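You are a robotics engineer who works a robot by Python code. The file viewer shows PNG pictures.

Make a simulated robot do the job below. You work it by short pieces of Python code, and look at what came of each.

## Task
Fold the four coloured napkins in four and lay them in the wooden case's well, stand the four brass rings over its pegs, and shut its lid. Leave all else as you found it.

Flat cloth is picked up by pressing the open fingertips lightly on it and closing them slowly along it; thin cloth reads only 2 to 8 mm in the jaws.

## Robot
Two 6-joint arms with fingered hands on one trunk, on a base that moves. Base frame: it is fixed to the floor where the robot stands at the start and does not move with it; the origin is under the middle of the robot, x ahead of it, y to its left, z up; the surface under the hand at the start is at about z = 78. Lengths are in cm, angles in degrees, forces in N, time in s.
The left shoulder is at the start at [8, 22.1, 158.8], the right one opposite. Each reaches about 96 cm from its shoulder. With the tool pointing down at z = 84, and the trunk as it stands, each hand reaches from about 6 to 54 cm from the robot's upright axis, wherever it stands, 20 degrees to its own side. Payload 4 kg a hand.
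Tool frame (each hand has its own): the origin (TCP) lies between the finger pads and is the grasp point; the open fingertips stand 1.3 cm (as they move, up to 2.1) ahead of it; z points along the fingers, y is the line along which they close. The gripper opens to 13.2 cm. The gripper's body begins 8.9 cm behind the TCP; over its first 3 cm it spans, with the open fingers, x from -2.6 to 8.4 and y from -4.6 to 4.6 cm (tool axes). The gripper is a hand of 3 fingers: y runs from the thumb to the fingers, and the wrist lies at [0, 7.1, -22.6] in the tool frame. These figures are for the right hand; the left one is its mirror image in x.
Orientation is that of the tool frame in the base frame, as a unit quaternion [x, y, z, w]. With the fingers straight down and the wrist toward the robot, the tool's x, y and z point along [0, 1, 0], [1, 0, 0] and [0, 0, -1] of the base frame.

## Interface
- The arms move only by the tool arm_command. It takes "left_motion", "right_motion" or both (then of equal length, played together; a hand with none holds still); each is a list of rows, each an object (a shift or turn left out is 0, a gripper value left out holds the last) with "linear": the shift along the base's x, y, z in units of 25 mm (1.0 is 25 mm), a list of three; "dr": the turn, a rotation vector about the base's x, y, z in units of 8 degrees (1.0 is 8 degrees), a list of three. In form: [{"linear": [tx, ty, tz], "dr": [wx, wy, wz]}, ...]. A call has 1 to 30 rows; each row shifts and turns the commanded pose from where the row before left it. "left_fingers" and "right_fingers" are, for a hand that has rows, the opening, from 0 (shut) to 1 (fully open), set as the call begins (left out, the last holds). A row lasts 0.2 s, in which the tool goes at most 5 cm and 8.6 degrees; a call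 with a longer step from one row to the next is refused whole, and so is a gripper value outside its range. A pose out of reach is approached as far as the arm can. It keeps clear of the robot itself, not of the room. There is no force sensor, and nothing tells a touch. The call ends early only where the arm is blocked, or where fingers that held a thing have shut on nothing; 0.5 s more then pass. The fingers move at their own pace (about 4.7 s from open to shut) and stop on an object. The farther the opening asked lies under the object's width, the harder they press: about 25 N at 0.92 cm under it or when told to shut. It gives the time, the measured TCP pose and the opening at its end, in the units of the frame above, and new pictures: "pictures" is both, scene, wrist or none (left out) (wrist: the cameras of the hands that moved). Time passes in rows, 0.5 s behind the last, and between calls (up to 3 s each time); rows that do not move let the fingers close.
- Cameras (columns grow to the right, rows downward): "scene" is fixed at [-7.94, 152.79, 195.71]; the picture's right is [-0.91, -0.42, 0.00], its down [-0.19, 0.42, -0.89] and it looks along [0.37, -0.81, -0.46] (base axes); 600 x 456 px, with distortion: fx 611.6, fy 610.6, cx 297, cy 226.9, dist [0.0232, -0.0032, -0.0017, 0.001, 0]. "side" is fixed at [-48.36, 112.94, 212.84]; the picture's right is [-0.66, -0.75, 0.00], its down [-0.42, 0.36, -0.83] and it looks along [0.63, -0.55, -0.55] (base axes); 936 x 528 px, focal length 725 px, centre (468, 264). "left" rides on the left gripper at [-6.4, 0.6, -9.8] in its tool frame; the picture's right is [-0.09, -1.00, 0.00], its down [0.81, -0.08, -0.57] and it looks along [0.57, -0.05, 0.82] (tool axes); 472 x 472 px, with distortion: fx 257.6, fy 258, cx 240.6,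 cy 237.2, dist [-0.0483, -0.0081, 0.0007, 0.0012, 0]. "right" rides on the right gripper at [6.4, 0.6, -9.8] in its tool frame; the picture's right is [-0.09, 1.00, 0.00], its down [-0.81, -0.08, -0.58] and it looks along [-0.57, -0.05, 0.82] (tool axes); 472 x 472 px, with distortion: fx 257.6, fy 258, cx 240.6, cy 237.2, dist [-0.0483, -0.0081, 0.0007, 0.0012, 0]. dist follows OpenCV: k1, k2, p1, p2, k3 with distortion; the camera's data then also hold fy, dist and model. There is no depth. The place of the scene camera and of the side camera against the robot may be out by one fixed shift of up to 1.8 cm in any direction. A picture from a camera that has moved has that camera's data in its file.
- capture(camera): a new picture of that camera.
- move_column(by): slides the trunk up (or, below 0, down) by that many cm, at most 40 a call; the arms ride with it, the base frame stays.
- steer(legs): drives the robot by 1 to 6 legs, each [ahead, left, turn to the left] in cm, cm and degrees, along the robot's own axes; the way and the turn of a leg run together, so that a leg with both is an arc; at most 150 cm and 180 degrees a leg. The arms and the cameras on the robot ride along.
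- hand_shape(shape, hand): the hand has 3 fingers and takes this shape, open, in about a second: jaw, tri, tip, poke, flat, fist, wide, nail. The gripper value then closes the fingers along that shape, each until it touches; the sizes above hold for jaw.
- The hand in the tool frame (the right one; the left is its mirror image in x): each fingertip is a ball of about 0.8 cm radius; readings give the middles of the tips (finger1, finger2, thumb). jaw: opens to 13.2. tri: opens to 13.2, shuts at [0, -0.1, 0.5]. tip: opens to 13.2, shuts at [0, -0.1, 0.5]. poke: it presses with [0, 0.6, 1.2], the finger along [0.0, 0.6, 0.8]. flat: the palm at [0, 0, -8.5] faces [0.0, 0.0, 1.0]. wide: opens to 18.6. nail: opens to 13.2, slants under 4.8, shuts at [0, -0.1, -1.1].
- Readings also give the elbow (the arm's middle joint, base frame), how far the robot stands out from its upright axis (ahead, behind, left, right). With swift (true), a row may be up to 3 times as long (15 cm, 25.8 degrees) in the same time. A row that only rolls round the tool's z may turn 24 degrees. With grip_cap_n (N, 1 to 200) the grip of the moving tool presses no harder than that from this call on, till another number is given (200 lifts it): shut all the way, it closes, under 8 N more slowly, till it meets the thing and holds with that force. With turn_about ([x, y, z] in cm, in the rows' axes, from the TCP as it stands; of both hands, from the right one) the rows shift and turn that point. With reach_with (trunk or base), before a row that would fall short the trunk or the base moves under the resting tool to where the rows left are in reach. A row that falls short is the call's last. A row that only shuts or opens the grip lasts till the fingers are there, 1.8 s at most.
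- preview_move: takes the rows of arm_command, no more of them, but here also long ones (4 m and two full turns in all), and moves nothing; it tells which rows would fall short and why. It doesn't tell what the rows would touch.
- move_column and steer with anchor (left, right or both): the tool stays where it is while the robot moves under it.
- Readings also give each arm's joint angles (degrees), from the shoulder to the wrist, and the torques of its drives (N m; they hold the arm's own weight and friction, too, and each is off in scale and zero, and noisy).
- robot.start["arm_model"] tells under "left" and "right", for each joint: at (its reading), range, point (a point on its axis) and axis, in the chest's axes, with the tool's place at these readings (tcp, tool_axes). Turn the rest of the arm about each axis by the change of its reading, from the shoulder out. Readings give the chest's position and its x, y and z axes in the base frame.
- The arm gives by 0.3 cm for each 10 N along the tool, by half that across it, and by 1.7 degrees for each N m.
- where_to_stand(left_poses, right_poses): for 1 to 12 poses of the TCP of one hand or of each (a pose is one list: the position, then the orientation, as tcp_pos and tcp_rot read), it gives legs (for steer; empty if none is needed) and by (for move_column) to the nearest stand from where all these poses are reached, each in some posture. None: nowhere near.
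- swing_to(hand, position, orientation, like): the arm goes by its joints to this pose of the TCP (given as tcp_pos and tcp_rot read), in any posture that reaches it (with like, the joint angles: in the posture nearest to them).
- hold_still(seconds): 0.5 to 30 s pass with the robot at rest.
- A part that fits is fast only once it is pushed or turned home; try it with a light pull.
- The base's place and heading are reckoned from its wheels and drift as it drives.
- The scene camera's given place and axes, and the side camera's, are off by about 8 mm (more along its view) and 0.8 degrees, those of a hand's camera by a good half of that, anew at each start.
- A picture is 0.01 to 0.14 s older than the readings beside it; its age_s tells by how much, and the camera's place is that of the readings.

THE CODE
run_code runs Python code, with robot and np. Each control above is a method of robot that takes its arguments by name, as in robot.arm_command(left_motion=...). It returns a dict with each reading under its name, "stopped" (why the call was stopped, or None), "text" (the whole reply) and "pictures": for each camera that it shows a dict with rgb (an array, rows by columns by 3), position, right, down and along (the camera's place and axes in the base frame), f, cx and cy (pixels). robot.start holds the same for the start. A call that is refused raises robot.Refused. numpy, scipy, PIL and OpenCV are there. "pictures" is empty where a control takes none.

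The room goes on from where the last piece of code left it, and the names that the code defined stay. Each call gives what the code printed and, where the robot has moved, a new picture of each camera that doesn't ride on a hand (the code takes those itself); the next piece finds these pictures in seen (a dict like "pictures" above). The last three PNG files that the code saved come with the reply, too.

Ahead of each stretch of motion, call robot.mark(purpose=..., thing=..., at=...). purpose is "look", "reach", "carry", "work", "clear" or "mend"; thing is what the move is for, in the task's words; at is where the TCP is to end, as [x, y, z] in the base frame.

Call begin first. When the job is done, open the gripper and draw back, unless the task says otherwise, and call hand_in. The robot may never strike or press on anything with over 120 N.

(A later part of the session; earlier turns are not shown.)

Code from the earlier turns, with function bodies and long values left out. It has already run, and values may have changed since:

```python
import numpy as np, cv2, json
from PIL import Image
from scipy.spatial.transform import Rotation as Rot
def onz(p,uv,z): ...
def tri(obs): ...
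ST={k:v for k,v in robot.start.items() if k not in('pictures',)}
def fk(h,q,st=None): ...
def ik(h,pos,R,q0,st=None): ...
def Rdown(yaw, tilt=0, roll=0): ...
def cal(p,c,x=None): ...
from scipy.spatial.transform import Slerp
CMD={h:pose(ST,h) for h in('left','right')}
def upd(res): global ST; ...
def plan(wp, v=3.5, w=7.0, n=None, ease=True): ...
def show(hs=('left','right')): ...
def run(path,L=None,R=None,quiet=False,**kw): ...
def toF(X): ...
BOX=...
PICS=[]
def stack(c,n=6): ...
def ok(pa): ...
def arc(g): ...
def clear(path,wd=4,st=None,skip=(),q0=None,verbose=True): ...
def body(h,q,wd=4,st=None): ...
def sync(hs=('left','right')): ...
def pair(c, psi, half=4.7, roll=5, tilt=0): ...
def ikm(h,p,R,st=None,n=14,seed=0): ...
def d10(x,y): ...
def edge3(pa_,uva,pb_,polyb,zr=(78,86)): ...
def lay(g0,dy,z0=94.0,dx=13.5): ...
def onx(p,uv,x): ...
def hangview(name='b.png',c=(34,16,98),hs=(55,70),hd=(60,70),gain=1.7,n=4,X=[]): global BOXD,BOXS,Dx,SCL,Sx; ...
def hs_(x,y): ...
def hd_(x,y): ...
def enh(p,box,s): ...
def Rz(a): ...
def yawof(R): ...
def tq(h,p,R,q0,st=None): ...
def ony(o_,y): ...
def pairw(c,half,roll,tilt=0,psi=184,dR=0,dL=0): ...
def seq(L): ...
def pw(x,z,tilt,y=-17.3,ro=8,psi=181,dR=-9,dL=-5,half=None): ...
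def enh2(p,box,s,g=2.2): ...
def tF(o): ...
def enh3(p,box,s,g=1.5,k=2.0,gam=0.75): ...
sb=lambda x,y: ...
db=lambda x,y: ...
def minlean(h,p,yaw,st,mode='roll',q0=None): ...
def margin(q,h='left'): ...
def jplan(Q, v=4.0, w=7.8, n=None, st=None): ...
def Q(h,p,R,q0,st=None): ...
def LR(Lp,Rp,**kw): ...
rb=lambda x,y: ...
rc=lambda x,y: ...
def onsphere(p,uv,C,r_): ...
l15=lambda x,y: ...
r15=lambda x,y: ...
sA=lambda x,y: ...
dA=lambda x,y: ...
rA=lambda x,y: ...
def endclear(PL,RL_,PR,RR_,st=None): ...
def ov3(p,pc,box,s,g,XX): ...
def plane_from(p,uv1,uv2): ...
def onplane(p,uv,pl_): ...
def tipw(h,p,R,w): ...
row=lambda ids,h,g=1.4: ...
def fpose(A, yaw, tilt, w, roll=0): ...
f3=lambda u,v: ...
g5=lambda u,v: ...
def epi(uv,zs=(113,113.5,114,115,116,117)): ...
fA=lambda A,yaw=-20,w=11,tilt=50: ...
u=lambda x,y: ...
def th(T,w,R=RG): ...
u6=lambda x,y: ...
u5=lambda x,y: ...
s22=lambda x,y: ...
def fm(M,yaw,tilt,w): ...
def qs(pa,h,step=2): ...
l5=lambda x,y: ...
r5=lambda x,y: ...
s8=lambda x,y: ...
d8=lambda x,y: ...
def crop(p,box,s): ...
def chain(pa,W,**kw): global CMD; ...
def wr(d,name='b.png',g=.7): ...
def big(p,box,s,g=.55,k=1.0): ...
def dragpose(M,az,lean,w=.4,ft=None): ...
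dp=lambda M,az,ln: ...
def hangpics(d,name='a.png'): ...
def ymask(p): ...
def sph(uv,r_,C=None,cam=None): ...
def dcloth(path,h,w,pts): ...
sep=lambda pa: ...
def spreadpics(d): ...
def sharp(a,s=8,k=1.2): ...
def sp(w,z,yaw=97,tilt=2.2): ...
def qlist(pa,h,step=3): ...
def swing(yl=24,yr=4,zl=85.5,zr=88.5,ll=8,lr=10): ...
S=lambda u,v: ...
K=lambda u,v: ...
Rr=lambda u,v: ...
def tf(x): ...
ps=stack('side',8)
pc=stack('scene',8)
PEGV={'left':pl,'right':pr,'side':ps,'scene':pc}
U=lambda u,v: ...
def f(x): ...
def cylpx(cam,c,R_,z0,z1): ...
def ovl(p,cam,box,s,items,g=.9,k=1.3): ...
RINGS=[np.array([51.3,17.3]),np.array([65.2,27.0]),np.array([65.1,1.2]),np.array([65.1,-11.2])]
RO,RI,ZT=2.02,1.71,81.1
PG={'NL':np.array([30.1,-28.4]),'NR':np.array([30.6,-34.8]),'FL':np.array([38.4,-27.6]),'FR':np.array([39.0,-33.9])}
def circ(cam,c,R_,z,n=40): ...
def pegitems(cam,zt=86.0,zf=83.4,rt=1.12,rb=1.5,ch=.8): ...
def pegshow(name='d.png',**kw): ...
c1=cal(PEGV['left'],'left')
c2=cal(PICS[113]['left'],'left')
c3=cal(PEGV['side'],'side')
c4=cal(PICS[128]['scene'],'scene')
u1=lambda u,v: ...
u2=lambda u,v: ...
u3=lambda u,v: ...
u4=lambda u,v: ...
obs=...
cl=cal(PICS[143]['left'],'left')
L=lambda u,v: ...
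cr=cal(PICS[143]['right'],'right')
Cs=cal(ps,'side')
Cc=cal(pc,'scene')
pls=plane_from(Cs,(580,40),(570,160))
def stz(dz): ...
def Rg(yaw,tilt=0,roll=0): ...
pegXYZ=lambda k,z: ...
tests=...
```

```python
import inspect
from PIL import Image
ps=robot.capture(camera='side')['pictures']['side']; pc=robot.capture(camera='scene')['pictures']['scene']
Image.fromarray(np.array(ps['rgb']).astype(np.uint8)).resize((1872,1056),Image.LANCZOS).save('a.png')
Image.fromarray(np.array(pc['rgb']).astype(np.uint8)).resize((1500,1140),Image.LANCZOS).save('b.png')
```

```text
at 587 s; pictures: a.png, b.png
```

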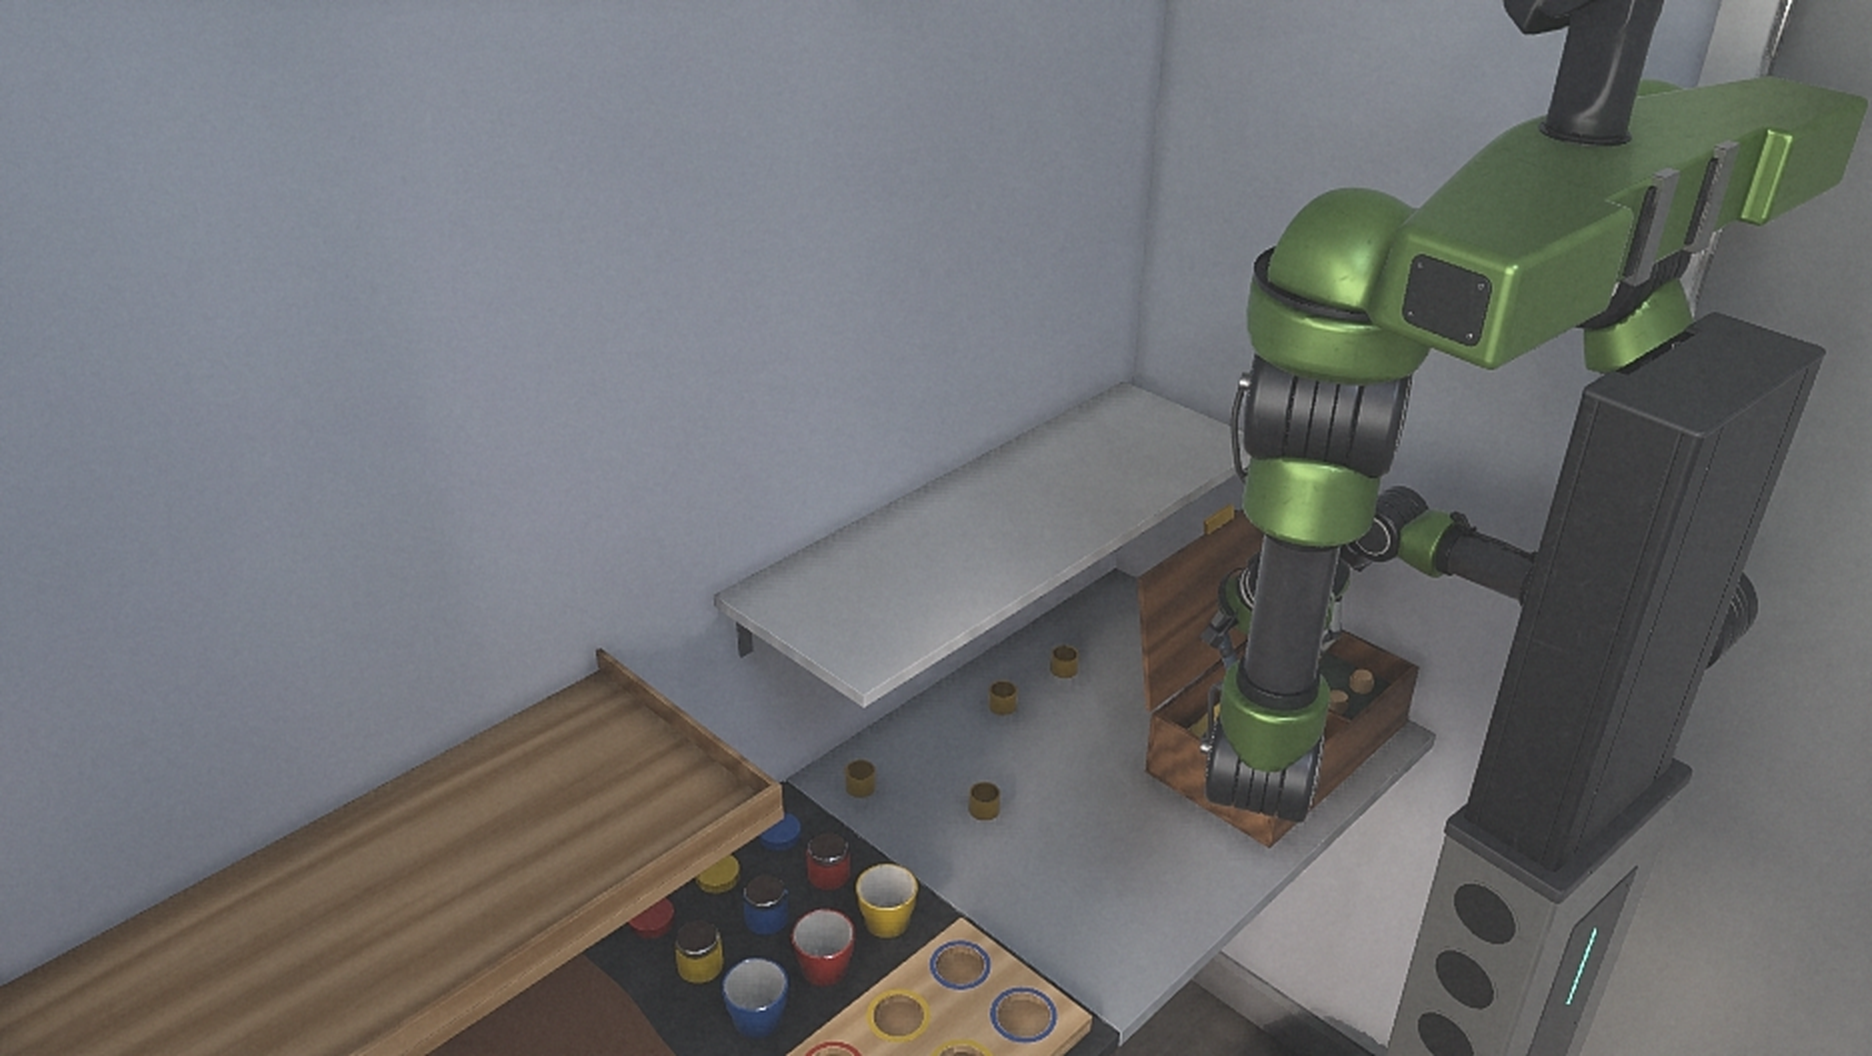

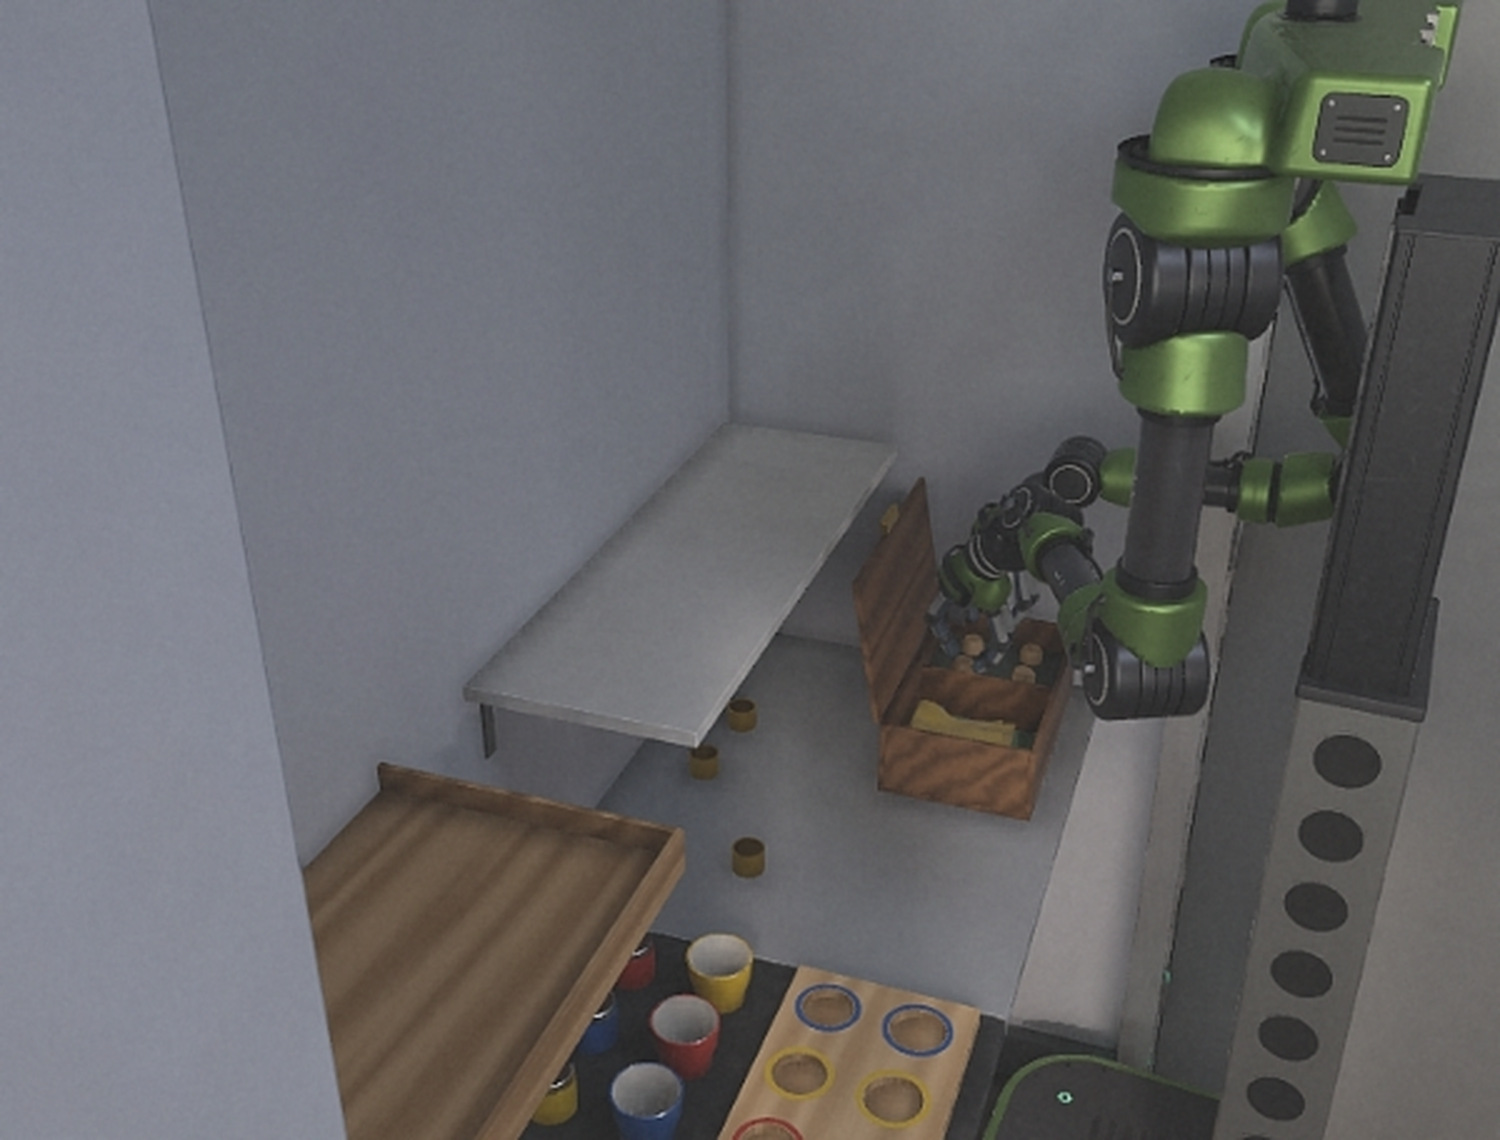

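```python
Rg=Rdown
qpark=np.array([0,-58,0,100,0,-20,-167.])
for q in ([0,-58,0,100,0,-20,-167.],[0,-60,0,120,0,-50,-167.],[0,-62,0,130,0,-70,-167.],[0,-55,0,110,0,-60,-167.]):
    T,R_,pp=fk('right',np.array(q,float)); print(q,'tcp',T.round(1),'z',R_[:,2].round(2),'elbow',pp[3].round(1),'wrist',pp[5].round(1))
def cl1(p,R,q0,st,wd=4,skip=()):
    q,e=ik('left',np.array(p,float),R,q0,st);best={}
    for nm,A,Bq,rad in body('left',q,wd,st):
        X=toF(np.linspace(A,Bq,12))
        for bn,(lo,hi) in BOX.items():
            if bn in skip: continue
            dd=np.linalg.norm(np.maximum(0,np.maximum(np.array(lo)-X,X-np.array(hi))),axis=1).min()-rad
            k=bn[:3] if bn.startswith('lid') else bn
            if dd<best.get(k,(3.5,))[0]: best[k]=(round(float(dd),1),nm)
    return q.round(0),round(e,2),best
for dz in (-20,-25,-30):
    st=stz(dz)
    for o in [(185,-10,20),(185,-10,30),(170,-10,25),(170,-15,25),(165,-10,20),(175,-20,30)]:
        print(dz,o,'r4',cl1([65.1,-11.2,80.45],Rg(*o),[-30,30,0,70,-30,-50,-140],st,6))
```

```text
[0, -58, 0, 100, 0, -20, -167.0] tcp [ -1.8 -20.2  84.1] z [-0.29  0.15 -0.95] elbow [-21.9 -22.3 135.6] wrist [ -1.8 -22.3 107.7]
[0, -60, 0, 120, 0, -50, -167.0] tcp [  0.1 -20.2  93.3] z [-0.48  0.15 -0.86] elbow [-22.7 -22.3 136.7] wrist [  5.  -22.3 116.3]
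[0, -62, 0, 130, 0, -70, -167.0] tcp [ -2.8 -20.2  99.9] z [-0.65  0.15 -0.74] elbow [-23.5 -22.3 137.8] wrist [  6.8 -22.3 121.4]
[0, -55, 0, 110, 0, -60, -167.0] tcp [ -5.5 -20.2  90.4] z [-0.69  0.15 -0.71] elbow [-20.7 -22.3 134.1] wrist [  5.2 -22.3 111.4]
-20 (185, -10, 20) r4 (array([ -30.,   25.,    0.,   61.,  -22.,  -36., -127.]), np.float64(0.0), {'lid': (-1.6, 'fore2')})
-20 (185, -10, 30) r4 (array([ -26.,   22.,    0.,   62.,   -8.,  -28., -135.]), np.float64(0.0), {'lid': (1.5, 'fore2')})
-20 (170, -10, 25) r4 (array([ -24.,   26.,    0.,   58.,   15.,  -30., -167.]), np.float64(0.0), {'lid': (2.9, 'fore2')})
-20 (170, -15, 25) r4 (array([ -25.,   23.,    0.,   61.,   15.,  -25., -169.]), np.float64(0.0), {'lid': (2.8, 'fore2')})
-20 (165, -10, 20) r4 (array([ -25.,   27.,    0.,   58.,   14.,  -32., -172.]), np.float64(0.0), {'lid': (2.3, 'fore2')})
-20 (175, -20, 30) r4 (array([ -25.,   20.,    0.,   63.,   16.,  -17., -166.]), np.float64(0.0), {'lid': (2.9, 'fore2')})
-25 (185, -10, 20) r4 (array([ -30.,   24.,    0.,   71.,  -18.,  -44., -132.]), np.float64(0.0), {'lid': (-1.4, 'fore2')})
-25 (185, -10, 30) r4 (array([ -26.,   21.,    0.,   73.,   -6.,  -37., -137.]), np.float64(0.0), {'lid': (1.5, 'fore2')})
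-25 (170, -10, 25) r4 (array([ -24.,   24.,    0.,   69.,   12.,  -39., -164.]), np.float64(0.0), {'lid': (3.1, 'fore2')})
-25 (170, -15, 25) r4 (array([ -25.,   22.,    0.,   71.,   11.,  -34., -165.]), np.float64(0.0), {'lid': (2.8, 'fore2')})
-25 (165, -10, 20) r4 (array([ -25.,   26.,    0.,   68.,   11.,  -41., -169.]), np.float64(0.0), {'lid': (2.4, 'fore2')})
-25 (175, -20, 30) r4 (array([ -25.,   18.,    0.,   73.,   11.,  -26., -161.]), np.float64(0.0), {'lid': (3.0, 'fore2')})
-30 (185, -10, 20) r4 (array([ -30.,   24.,    0.,   79.,  -16.,  -52., -135.]), np.float64(0.0), {'lid': (-1.3, 'fore2')})
-30 (185, -10, 30) r4 (array([ -26.,   21.,    0.,   81.,   -5.,  -45., -138.]), np.float64(0.0), {'lid': (1.6, 'fore2')})
-30 (170, -10, 25) r4 (array([ -24.,   25.,    0.,   77.,   10.,  -47., -161.]), np.float64(0.0), {'lid': (3.2, 'fore2')})
-30 (170, -15, 25) r4 (array([ -25.,   22.,    0.,   79.,    9.,  -42., -162.]), np.float64(0.0), {'lid': (2.9, 'fore2')})
-30 (165, -10, 20) r4 (array([ -25.,   26.,    0.,   76.,   10.,  -49., -167.]), np.float64(0.0), {'lid': (2.5, 'fore2')})
-30 (175, -20, 30) r4 (array([ -25.,   18.,    0.,   82.,    8.,  -34., -158.]), np.float64(0.0), {'lid': (3.0, 'fore2')})
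at 587 s; pictures: none, as the robot has not moved
```

```python
for dz in (-22,-26):
    st=stz(dz)
    print('dz',dz)
    print(' r3',cl1([65.1,1.2,80.6],Rg(185,-10,12),[-30,30,0,70,-30,-50,-140],st,6))
    print(' FR',cl1([38.86,-33.75,87.1],Rg(184,-10,12),[-68,24,0,80,-43,-70,-100],st,4.6))
    print(' r4',cl1([65.1,-11.2,80.6],Rg(170,-10,20),[-30,30,0,70,-30,-50,-140],st,6))
    print(' FL',cl1([38.36,-27.44,87.1],Rg(184,-10,20),[-68,24,0,80,-43,-70,-100],st,4.6))
    print(' r1',cl1([51.3,17.3,81.0],Rg(-150,3,10),[-10,0,0,90,0,-50,-110],st,6))
    print(' NR',cl1([30.56,-34.53,87.5],Rg(184,3,10),[-68,24,0,80,-43,-70,-100],st,4.6))
    print(' r2',cl1([65.2,27,81.0],Rg(-140,3,10),[0,20,0,70,0,-50,-110],st,6))
    print(' NL',cl1([29.99,-28.13,87.5],Rg(184,3,10),[-68,24,0,80,-43,-70,-100],st,4.6))
sync()
qpark=np.array([0,-58,0,115,0,-35,-167.])
Tp,Rp,_=fk('right',qpark);print(Tp)
pa=plan({'left':[((35,-1,103),Rg(184,-10,8)),((38,7,108),Rg(185,-10,12))],'right':[((18,-20,97),Slerp([0,1],Rot.from_matrix([CMD['right'][1],Rp]))(.5).as_matrix()),(Tp,Rp)]},v=3.5)
print(clear(pa,{'left':6.5,'right':2.4}),ok(pa)); qlist(pa,'left');qlist(pa,'right')
```

```text
dz -22
 r3 (array([ -20.,   17.,    0.,   77.,  -15.,  -45., -146.]), np.float64(0.0), {})
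 FR (array([ -69.,   28.,    0.,   71.,  -45.,  -75., -101.]), np.float64(0.0), {'wallR': (1.3, 'f1'), 'wallF': (0.3, 'th'), 'lid': (0.4, 'tb')})
 r4 (array([ -26.,   25.,    0.,   64.,    4.,  -36., -160.]), np.float64(0.0), {'lid': (1.4, 'fore2')})
 FL (array([ -65.,   14.,    0.,   92.,  -41.,  -71., -103.]), np.float64(0.0), {'div': (0.8, 'f2'), 'wallF': (0.4, 'th'), 'lid': (0.3, 'tb')})
 r1 (array([  -7.,   -2.,    0.,  106.,  -16.,  -69., -138.]), np.float64(0.0), {'shelf': (3.3, 'wrist')})
 NR (array([ -73.,   29.,    0.,   75.,  -34.,  -86., -102.]), np.float64(0.0), {'wallN': (0.3, 'f2'), 'wallR': (1.1, 'f1')})
 r2 (array([   5.,   19.,    0.,   78.,  -15.,  -63., -138.]), np.float64(0.0), {'shelf': (2.3, 'wrist'), 'cups': (2.2, 'cam'), 'wall': (2.9, 'tb')})
 NL (array([ -71.,   19.,    0.,   90.,  -33.,  -89., -107.]), np.float64(0.0), {'wallN': (0.2, 'f2'), 'div': (1.2, 'f2')})
dz -26
 r3 (array([ -20.,   17.,    0.,   84.,  -13.,  -52., -148.]), np.float64(0.0), {})
 FR (array([ -69.,   29.,    0.,   77.,  -44.,  -79., -106.]), np.float64(0.0), {'wallR': (1.3, 'f1'), 'wallF': (0.3, 'th'), 'lid': (0.4, 'tb')})
 r4 (array([ -26.,   25.,    0.,   71.,    3.,  -43., -159.]), np.float64(0.0), {'lid': (1.5, 'fore2')})
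 FL (array([ -65.,   15.,    0.,   97.,  -40.,  -75., -107.]), np.float64(0.0), {'div': (0.8, 'f2'), 'wallF': (0.4, 'th'), 'lid': (0.3, 'tb')})
 r1 (array([  -7.,   -1.,    0.,  111.,  -15.,  -75., -140.]), np.float64(0.0), {'shelf': (3.3, 'wrist')})
 NR (array([ -73.,   30.,    0.,   80.,  -34.,  -91., -106.]), np.float64(0.0), {'wallN': (0.3, 'f2'), 'wallR': (1.1, 'f1')})
 r2 (array([   5.,   20.,    0.,   84.,  -15.,  -69., -140.]), np.float64(0.0), {'shelf': (2.3, 'wrist'), 'cups': (2.2, 'cam'), 'wall': (2.9, 'tb')})
 NL (array([ -71.,   20.,    0.,   95.,  -33.,  -94., -110.]), np.float64(0.0), {'wallN': (0.2, 'f2'), 'div': (1.2, 'f2')})
[  4.7  -20.19  90.28]
left 11 rows ikerr 0.0 qend [ -30.  -24.    0.  130.  -21.  -59. -138.] maxdq 5.0 {}
right 11 rows ikerr 0.0 qend [  -0.  -58.    0.  115.   -0.  -35. -167.] maxdq 17.0 {}
between arms (5.0, 'flange', 'flange', 0)
4.770205355647915 True
left 0 [33.4 -9.3 98.4] [ -58.   -9.    0.  104.  -35.  -64. -116.] 0.0
left 3 [ 34.3  -4.  101.3] [ -55.  -15.    0.  113.  -37.  -66. -116.] 0.0
left 6 [ 35.8   1.6 104.5] [ -46.  -21.    0.  122.  -35.  -63. -122.] 0.0
left 9 [ 37.7   6.4 107.6] [ -32.  -24.    0.  129.  -23.  -59. -136.] 0.0
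right 0 [ 32.3 -19.6  98.1] [  -2.  -35.    0.  121.   -2.  -43. -166.] 0.0
right 3 [ 23.1 -19.9  97.6] [  -2.  -45.    0.  126.   -2.  -43. -165.] 0.0
right 6 [ 13.7 -20.1  95.8] [  -4.  -55.    0.  126.   -3.  -41. -162.] 0.0
right 9 [  5.7 -20.2  91. ] [   0.  -58.    0.  117.    0.  -36. -168.] 0.0
at 587 s; pictures: scene, side
```

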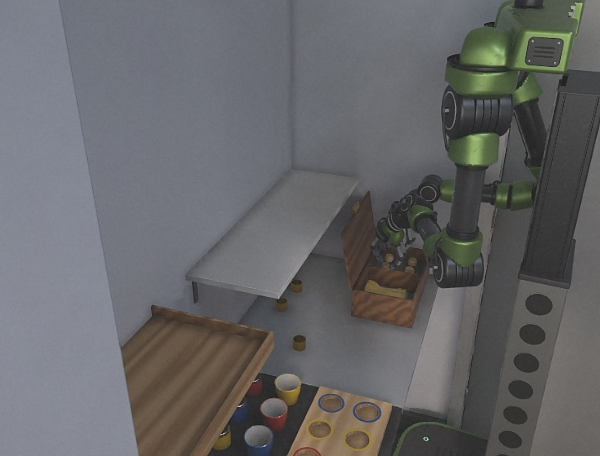

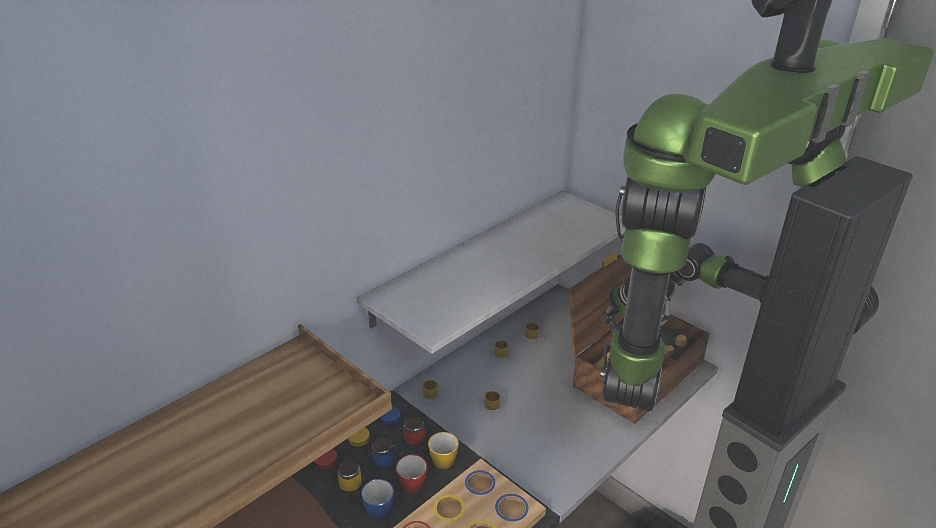

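```python
st=stz(-22)
for q in ([0,-48,0,114,0,-50,-167.],[0,-45,0,108,0,-45,-167.],[0,-42,0,102,0,-40,-167.],[0,-50,0,118,0,-55,-167.]):
    q=np.array(q);T,R_,pp=fk('right',q); print(q,'tcp',T.round(1),'z',R_[:,2].round(2),'elbow',pp[3].round(1),'wrist',pp[5].round(1))
    for p,R,q0 in [([30.56,-34.53,87.5],Rg(184,3,10),[-73,29,0,75,-34,-86,-102]),([29.99,-28.13,87.5],Rg(184,3,10),[-71,19,0,90,-33,-89,-107])]:
        print('   ',clear({'left':[(np.array(p),R)]},4,st,skip=tuple(BOX),q0={'left':q0,'right':q},verbose=False))
    B=body('right',q,2.4,st);print('   max F x',max((toF(np.array([a,b]))[:,0].max()+r,n) for n,a,b,r in B))
```

```text
[   0.  -48.    0.  114.    0.  -50. -167.] tcp [  9.8 -20.2  90. ] z [-0.39  0.15 -0.91] elbow [-17.5 -22.3 130.8] wrist [ 12.2 -22.3 113.5]
    7.4
    7.4
   max F x (np.float64(17.780940324797513), 'flange')
[   0.  -45.    0.  108.    0.  -45. -167.] tcp [ 11.2 -20.2  87.1] z [-0.36  0.15 -0.92] elbow [-16.  -22.3 129.5] wrist [ 12.8 -22.3 110.6]
    9.3
    7.1
   max F x (np.float64(18.729932371645297), 'flange')
[   0.  -42.    0.  102.    0.  -40. -167.] tcp [ 12.5 -20.2  84.4] z [-0.33  0.15 -0.93] elbow [-14.4 -22.3 128.3] wrist [ 13.3 -22.3 107.9]
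    11.0
    7.4
   max F x (np.float64(19.661648568228202), 'flange')
[   0.  -50.    0.  118.    0.  -55. -167.] tcp [  8.2 -20.2  92.1] z [-0.44  0.15 -0.89] elbow [-18.4 -22.3 131.7] wrist [ 11.9 -22.3 115.4]
    6.2
    7.6
   max F x (np.float64(16.800295957670205), 'flange')
at 587 s; pictures: none, as the robot has not moved
```

```python
sync()
qpark=np.array([0,-50,0,118,0,-55,-167.])
pr=jplan({'right':[qpark]},n=10)
pl=plan({'left':[((35,-1,103),Rg(184,-10,8)),((38,7,108),Rg(185,-10,12))]},n=10)
pa={'left':pl['left'],'right':pr['right']}
print(len(pa['left']),len(pa['right']),min(p[2] for p,R in pa['right']),[p.round(1).tolist() for p,R in pa['right']])
c=clear(pa,{'left':6.5,'right':2.4})
if c>2 and ok(pa):
    robot.mark(purpose='reach',thing='brass ring (right arm drawn back out of the way)',at=[38,7,86])
    run(pa,L=6.0)
    print(ST['right_joint angles'],ST['left_joint angles'])
```

```text
10 10 92.1340653382998 [[32.5, -19.6, 97.7], [30.3, -19.8, 96.7], [27.3, -19.9, 95.6], [24.3, -20.1, 94.6], [21.2, -20.1, 93.8], [18.1, -20.2, 93.1], [14.9, -20.2, 92.6], [11.7, -20.2, 92.3], [9.3, -20.2, 92.2], [8.2, -20.2, 92.1]]
left 10 rows ikerr 0.0 qend [ -30.  -24.    0.  130.  -21.  -59. -138.] maxdq 6.0 {}
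right 10 rows ikerr 0.0 qend [   0.  -50.    0.  118.    0.  -55. -167.] maxdq 2.0 {'wallN': (3.4, 'th', 4)}
between arms (5.1, 'flange', 'flange', 0)
left pos [ 37.92   6.94 108.  ] err [-0.08 -0.06  0.  ] rot err [-0.1   0.14 -0.04] w 5.98 q [-31.1, -24.3, 0.0, 129.9, -21.8, -59.1, -137.2] tq [0.64, 1.35, 0.61, 8.85, -0.44, 0.59, 0.25]
right pos [  8.11 -20.15  92.2 ] err [-0.08  0.04  0.07] rot err [-0.01  0.07  0.09] w 2.38 q [2.0, -50.3, 0.0, 118.1, 0.7, -54.9, -169.5] tq [1.06, -5.12, -0.44, 7.69, 0.14, 0.07, 0.02]
t 590.6 stopped None chest [-0.02, 0.0, 158.75]
[2.0, -50.3, 0.0, 118.1, 0.7, -54.9, -169.5] [-31.1, -24.3, 0.0, 129.9, -21.8, -59.1, -137.2]
at 591 s; pictures: scene, side
```

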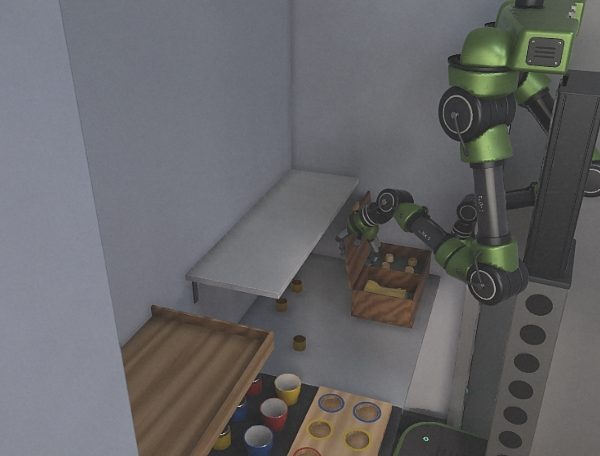

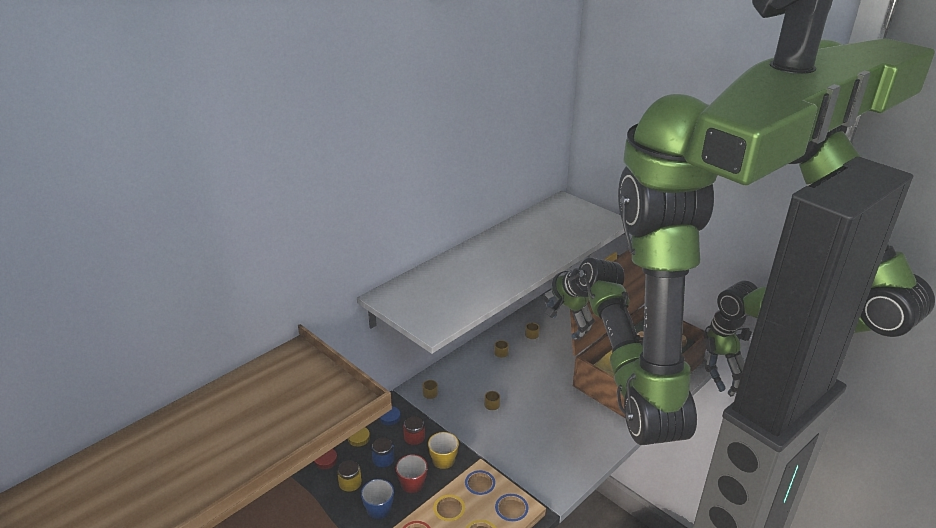

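```python
d_top={'left':stack('left',4),'side':stack('side',4),'scene':stack('scene',4),'st':ST}; PICS.append(d_top); print(len(PICS)-1)
Image.fromarray(big(d_top['left'],(0,0,472,472),2,.7,1.1)).save('c.png')
st=stz(-22)
print(clear({'left':[(CMD['left'][0]-[0,0,22],CMD['left'][1])],'right':[(CMD['right'][0]-[0,0,22],CMD['right'][1])]},{'left':6,'right':2.4},st))
robot.mark(purpose='reach',thing='brass ring',at=[38,7,86])
res=robot.move_column(by=-22);upd(res);sync();show(['left','right'])
```

```text
144
left 1 rows ikerr 0.0 qend [ -31.  -24.    0.  130.  -22.  -59. -138.] maxdq 1.0 {}
right 1 rows ikerr 0.0 qend [   1.  -50.    0.  118.    0.  -55. -168.] maxdq 2.0 {}
between arms (28.1, 'wrist', 'wrist', 0)
5.204588155649468
left pos [37.92  6.98 86.07] err [0. 0. 0.] rot err [0. 0. 0.] w 5.98 q [-31.0, -24.3, 0.0, 130.0, -21.8, -59.2, -137.3] tq [0.83, 1.46, 0.35, 8.94, -0.36, 0.64, 0.21]
right pos [  8.14 -20.11  70.25] err [0. 0. 0.] rot err [0. 0. 0.] w 2.38 q [1.4, -50.3, 0.0, 118.3, 0.5, -54.9, -168.8] tq [1.31, -5.22, -0.56, 7.18, 0.22, 0.1, -0.05]
t 593.8 stopped None chest [-0.01, -0.0, 136.72]
at 594 s; pictures: scene, side, c.png
```

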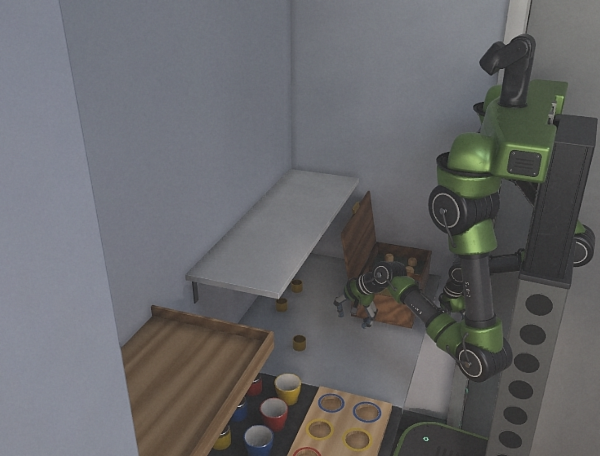

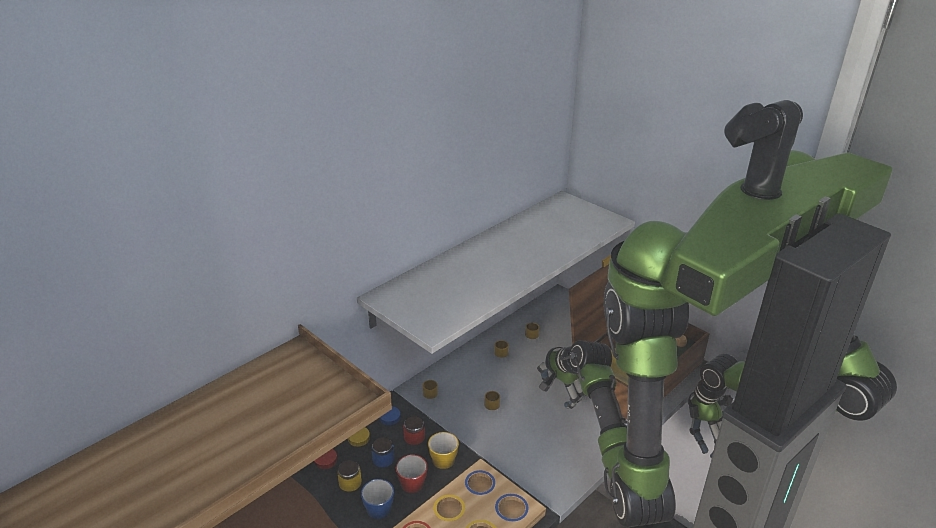

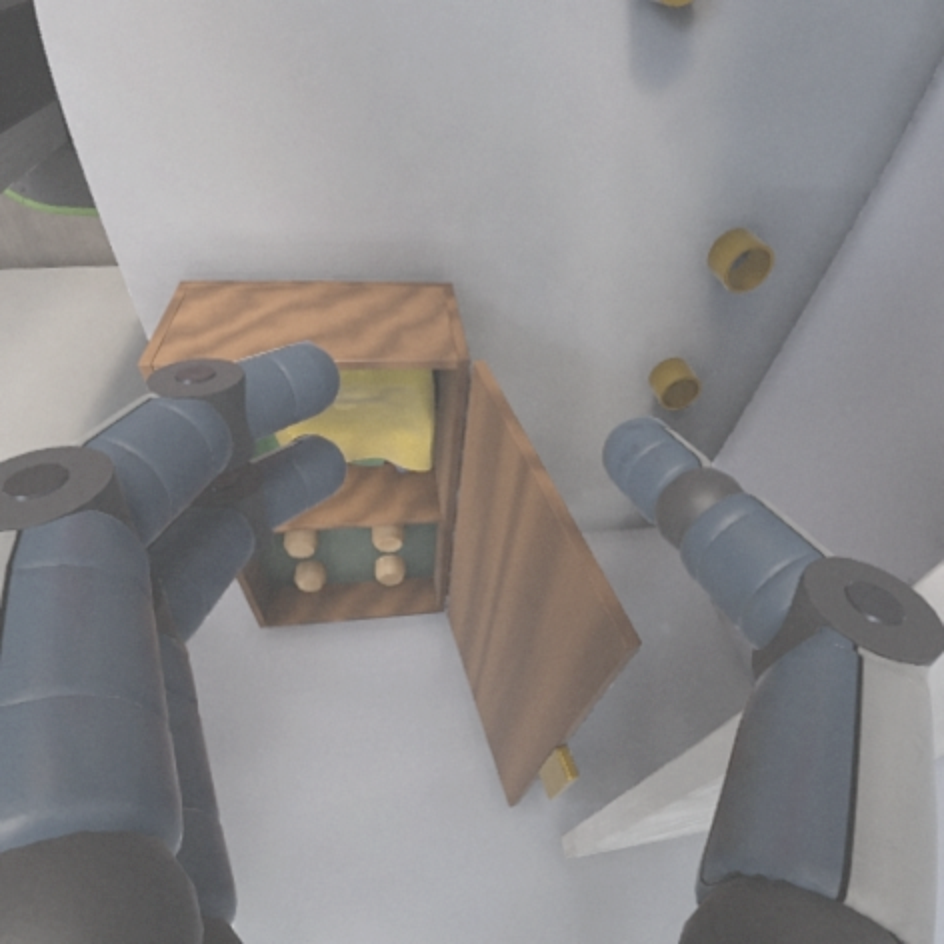

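```python
Ra=Rg(185,-10,12)
pa=plan({'left':[((48,6.5,84.3),Ra),((60,5,83.8),Ra),((64.8,3.6,83.6),Ra)]},v=3.5)
c=clear(pa,6.0)
if c>1 and ok(pa):
    robot.mark(purpose='reach',thing='brass ring',at=[65.1,1.2,80.6])
    run(pa,L=6.0)
    d={'left':stack('left',3),'st':ST};PICS.append(d)
    cam=cal(d['left'],'left')
    Image.fromarray(ovl(d['left'],cam,(0,0,472,472),2,[(cylpx(cam,r,RO,78.1,81.1),(255,0,0)) for r in RINGS[2:]],.7,1.3)).save('a.png')
```

```text
left 10 rows ikerr 0.0 qend [ -18.   16.    0.   85.  -11.  -50. -151.] maxdq 6.0 {'shelf': (1.6, 'wrist', 7)}
between arms (28.6, 'wrist', 'wrist', 0)
left pos [64.82  3.62 83.52] err [ 0.02  0.02 -0.08] rot err [-0.02 -0.09 -0.01] w 5.98 q [-17.9, 15.3, 0.0, 85.2, -11.3, -50.2, -150.6] tq [0.98, 13.77, 0.73, 9.25, -0.15, 0.63, 0.18]
t 597.0 stopped None chest [0.12, -0.05, 136.74]
at 597 s; pictures: scene, side, a.png
```

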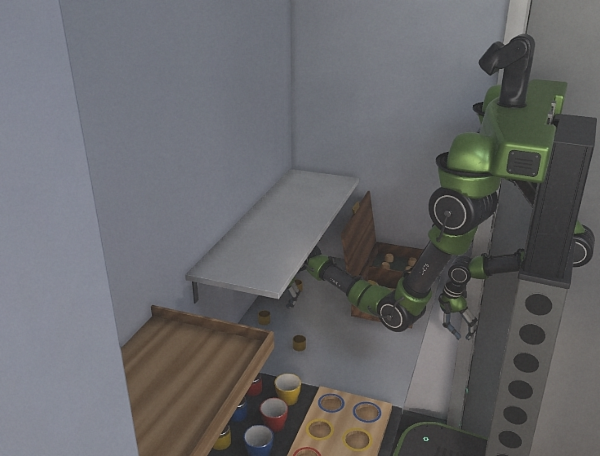

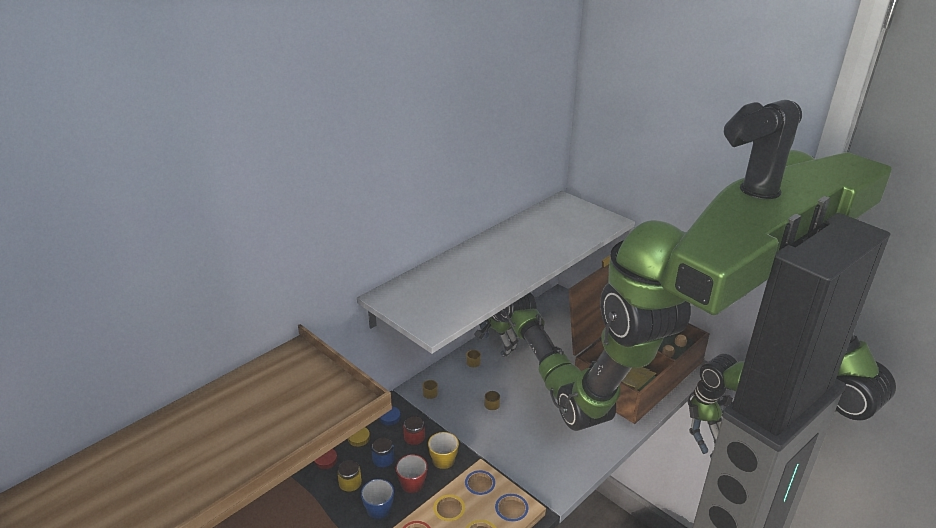

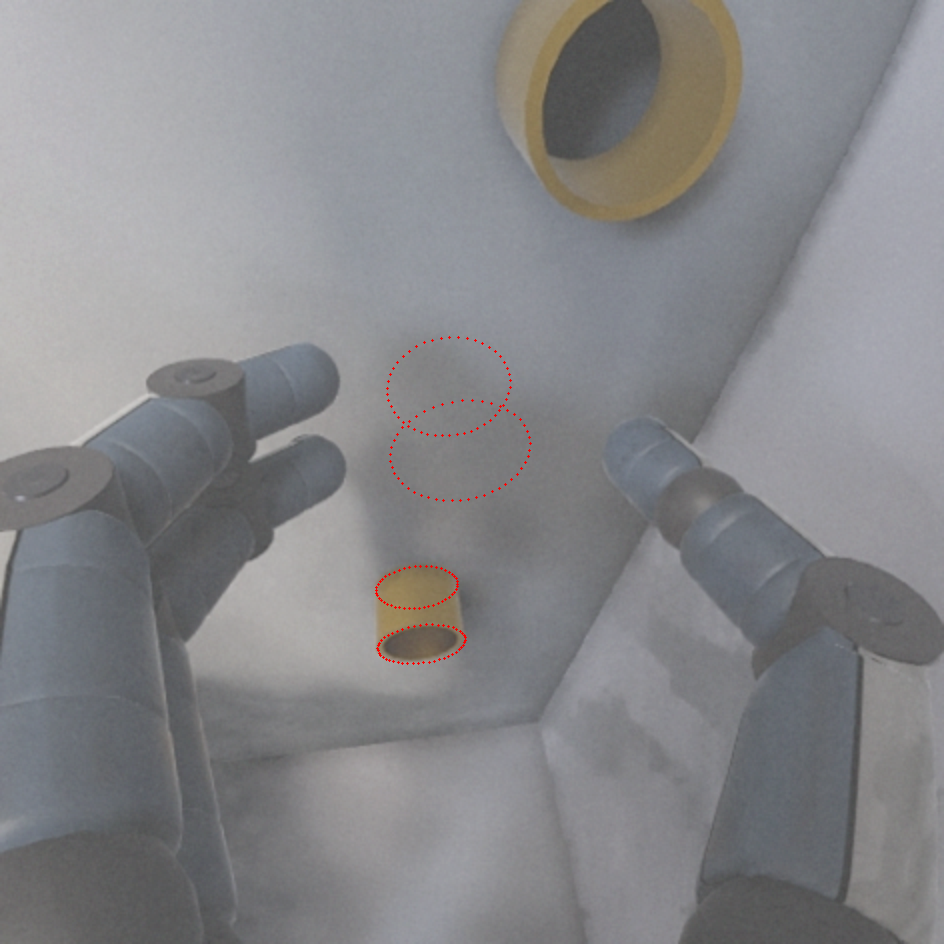

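```python
d['side']=stack('side',4);d['scene']=stack('scene',4)
from scipy.optimize import least_squares
# top outer rim points read from the 2x picture
uv=np.array([[742,60],[735,115],[705,170],[660,207],[612,221],[565,208],[535,165],[526,115],[535,65],[560,20]])/2-.25
P=np.array([onz(cam,u,81.1) for u in uv]);print(P.round(2))
s=least_squares(lambda x:np.linalg.norm(P[:,:2]-x[:2],axis=1)-x[2],[67,11,2]);print(s.x,s.fun.round(2))
r3n=s.x[:2]
cs=cal(d['side'],'side');cc=cal(d['scene'],'scene')
RR=[RINGS[0],RINGS[1],r3n,RINGS[3]]
a=ovl(d['side'],cs,(400,290,720,430),5,[(cylpx(cs,r,RO,78.1,81.1)[::2],(255,0,0)) for r in RR]+pegitems(cs,86.25,84.2,1.18,1.6)[::3],.8,1.4)
b=ovl(d['scene'],cc,(230,220,470,370),6,[(cylpx(cc,r,RO,78.1,81.1)[::2],(255,0,0)) for r in RR]+pegitems(cc,86.25,84.2,1.18,1.6)[::3],.8,1.4)
Image.fromarray(a).save('b.png');Image.fromarray(b).save('c.png')
```

```text
[[68.65 11.18 81.1 ]
 [68.97 10.34 81.1 ]
 [68.83  9.32 81.1 ]
 [68.18  8.49 81.1 ]
 [67.25  8.08 81.1 ]
 [66.17  8.2  81.1 ]
 [65.36  8.89 81.1 ]
 [64.99  9.66 81.1 ]
 [64.96 10.41 81.1 ]
 [65.22 11.09 81.1 ]]
[66.96 10.08  2.02] [-0.    0.    0.   -0.02  0.    0.02 -0.02 -0.    0.01 -0.  ]
at 597 s; pictures: b.png, c.png
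```

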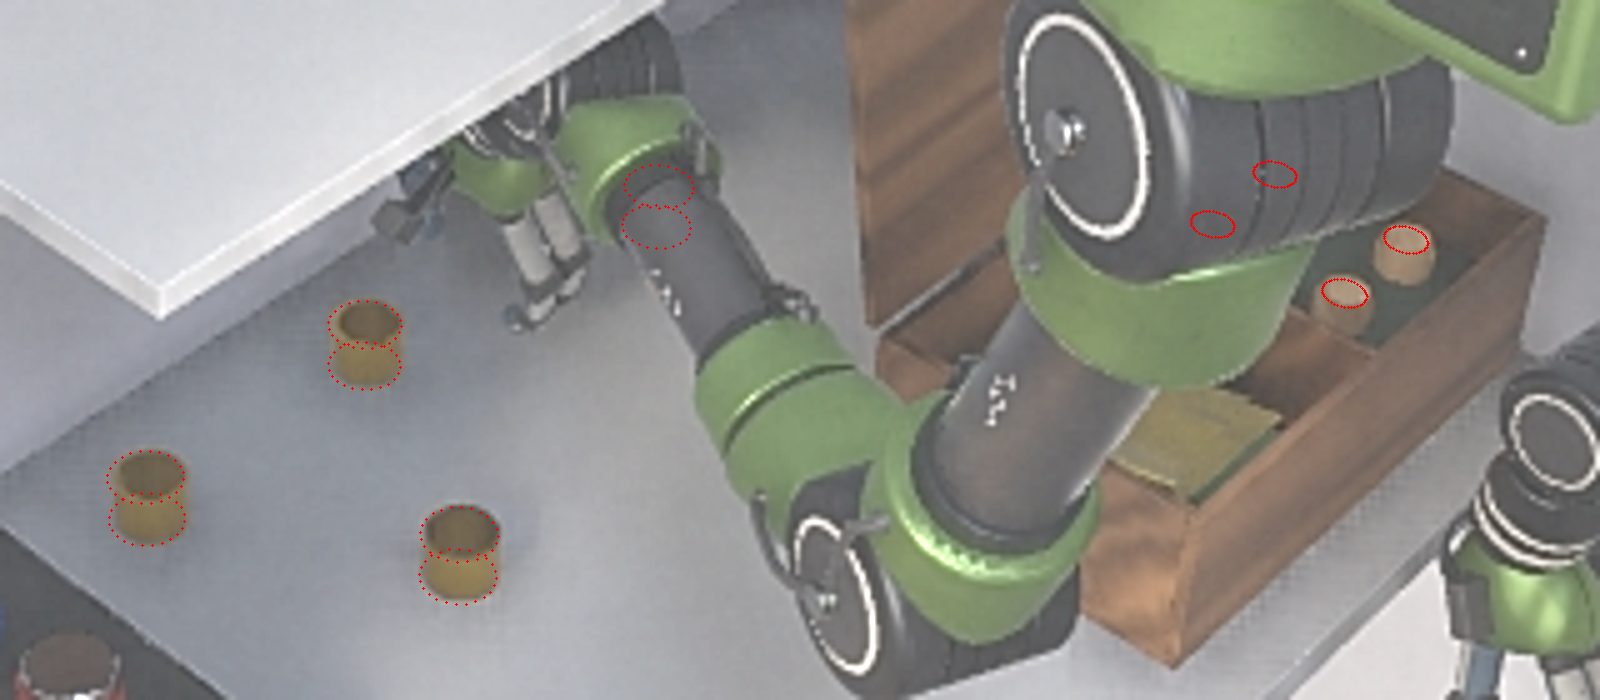

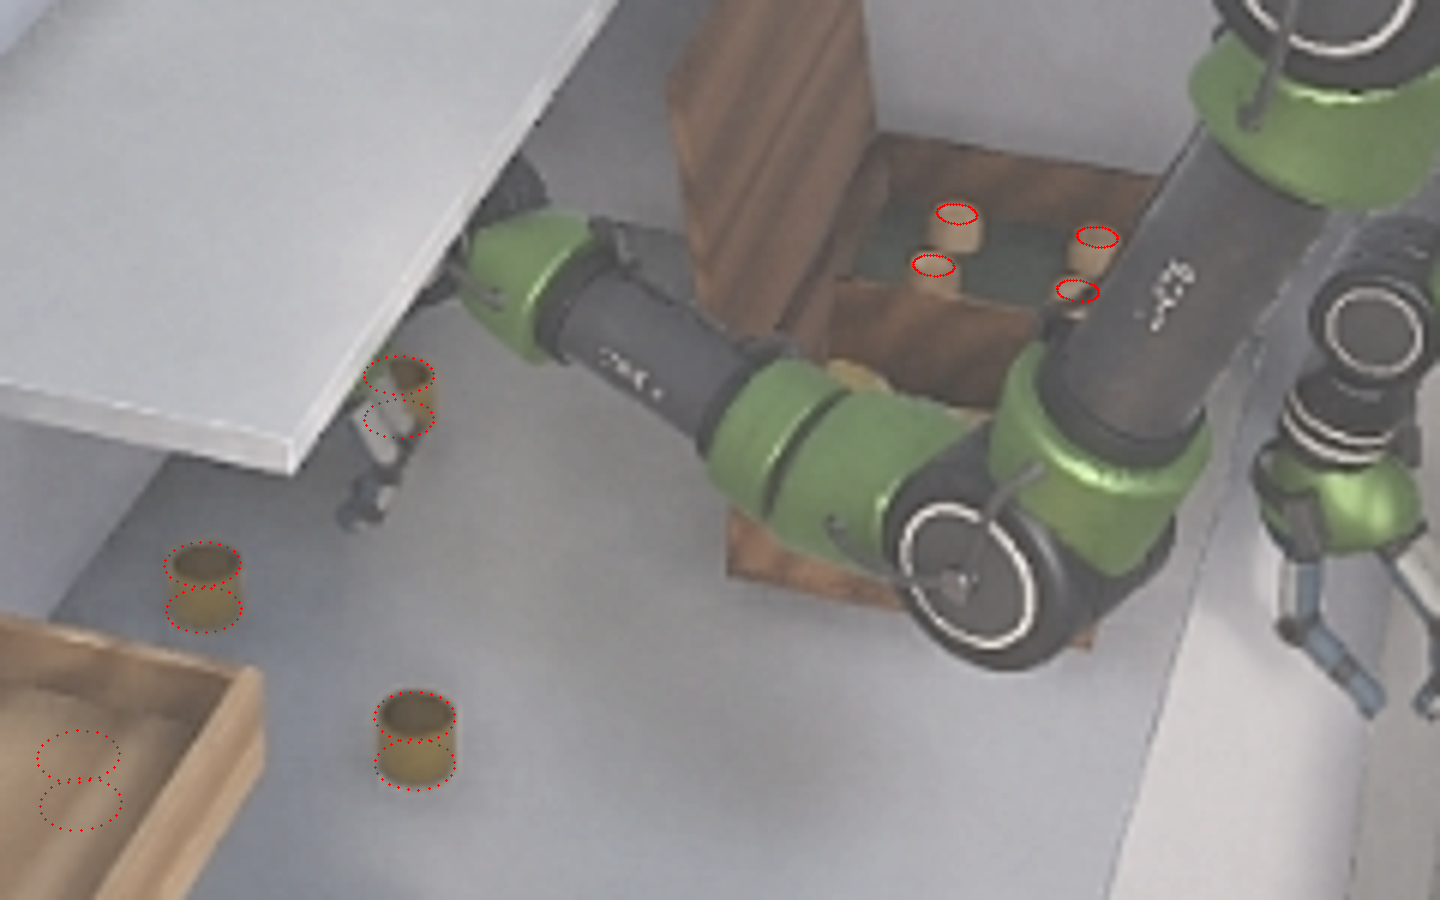

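```python
RINGS[2]=r3n.copy()
def tcpfor(c,zt,R): 
    o=R@np.array([0,0,.5]); return np.array([c[0]-o[0],c[1]-o[1],zt])
g=tcpfor(RINGS[2],80.6,Ra)
pa=plan({'left':[((66.6,6.5,83.5),Ra),(g+[0,-.5,1.8],Ra),(g,Ra)]},v=2.0)
def ringgap(pa,wd,c):
    m=9
    for p,R in pa['left']:
        for t in (np.array([[1.2,wd/2+.7,.5],[-1.2,wd/2+.7,.5],[0,-wd/2-.95,.45]])@R.T+p):
            m=min(m,np.hypot(max(0,np.linalg.norm(t[:2]-c)-RO),max(0,t[2]-81.1))-.8)
    return m
c=clear(pa,6.0);print(ringgap(pa,6,RINGS[2]),tipw('left',g,Ra,6))
if c>1 and ok(pa):
    robot.mark(purpose='reach',thing='brass ring',at=g.round(1).tolist())
    run(pa,L=6.0)
    d={'left':stack('left',2),'st':ST};PICS.append(d)
    cam=cal(d['left'],'left')
    Image.fromarray(ovl(d['left'],cam,(0,0,472,472),2,[(cylpx(cam,r,RO,78.1,81.1),(255,0,0)) for r in RINGS[2:]],.7,1.3)).save('a.png')
```

```text
left 6 rows ikerr 0.0 qend [  -9.   16.    0.   79.   -3.  -44. -161.] maxdq 3.0 {'shelf': (1.8, 'wrist', 0), 'wall': (1.9, 'tb', 4)}
between arms (30.4, 'fore', 'wrist', 0)
0.9089903599183009 [[63.2  8.6 79.7]
 [63.1 10.9 79.2]
 [70.7 10.4 80.9]]
left pos [66.89 10.19 80.49] err [ 0.02  0.02 -0.11] rot err [-0.   -0.1  -0.09] w 5.98 q [-9.7, 15.8, 0.0, 79.4, -3.2, -44.0, -160.7] tq [1.04, 14.52, 0.52, 8.72, -0.29, 0.81, 0.31]
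t 598.7 stopped None chest [0.14, -0.03, 136.74]
at 599 s; pictures: scene, side, a.png
```

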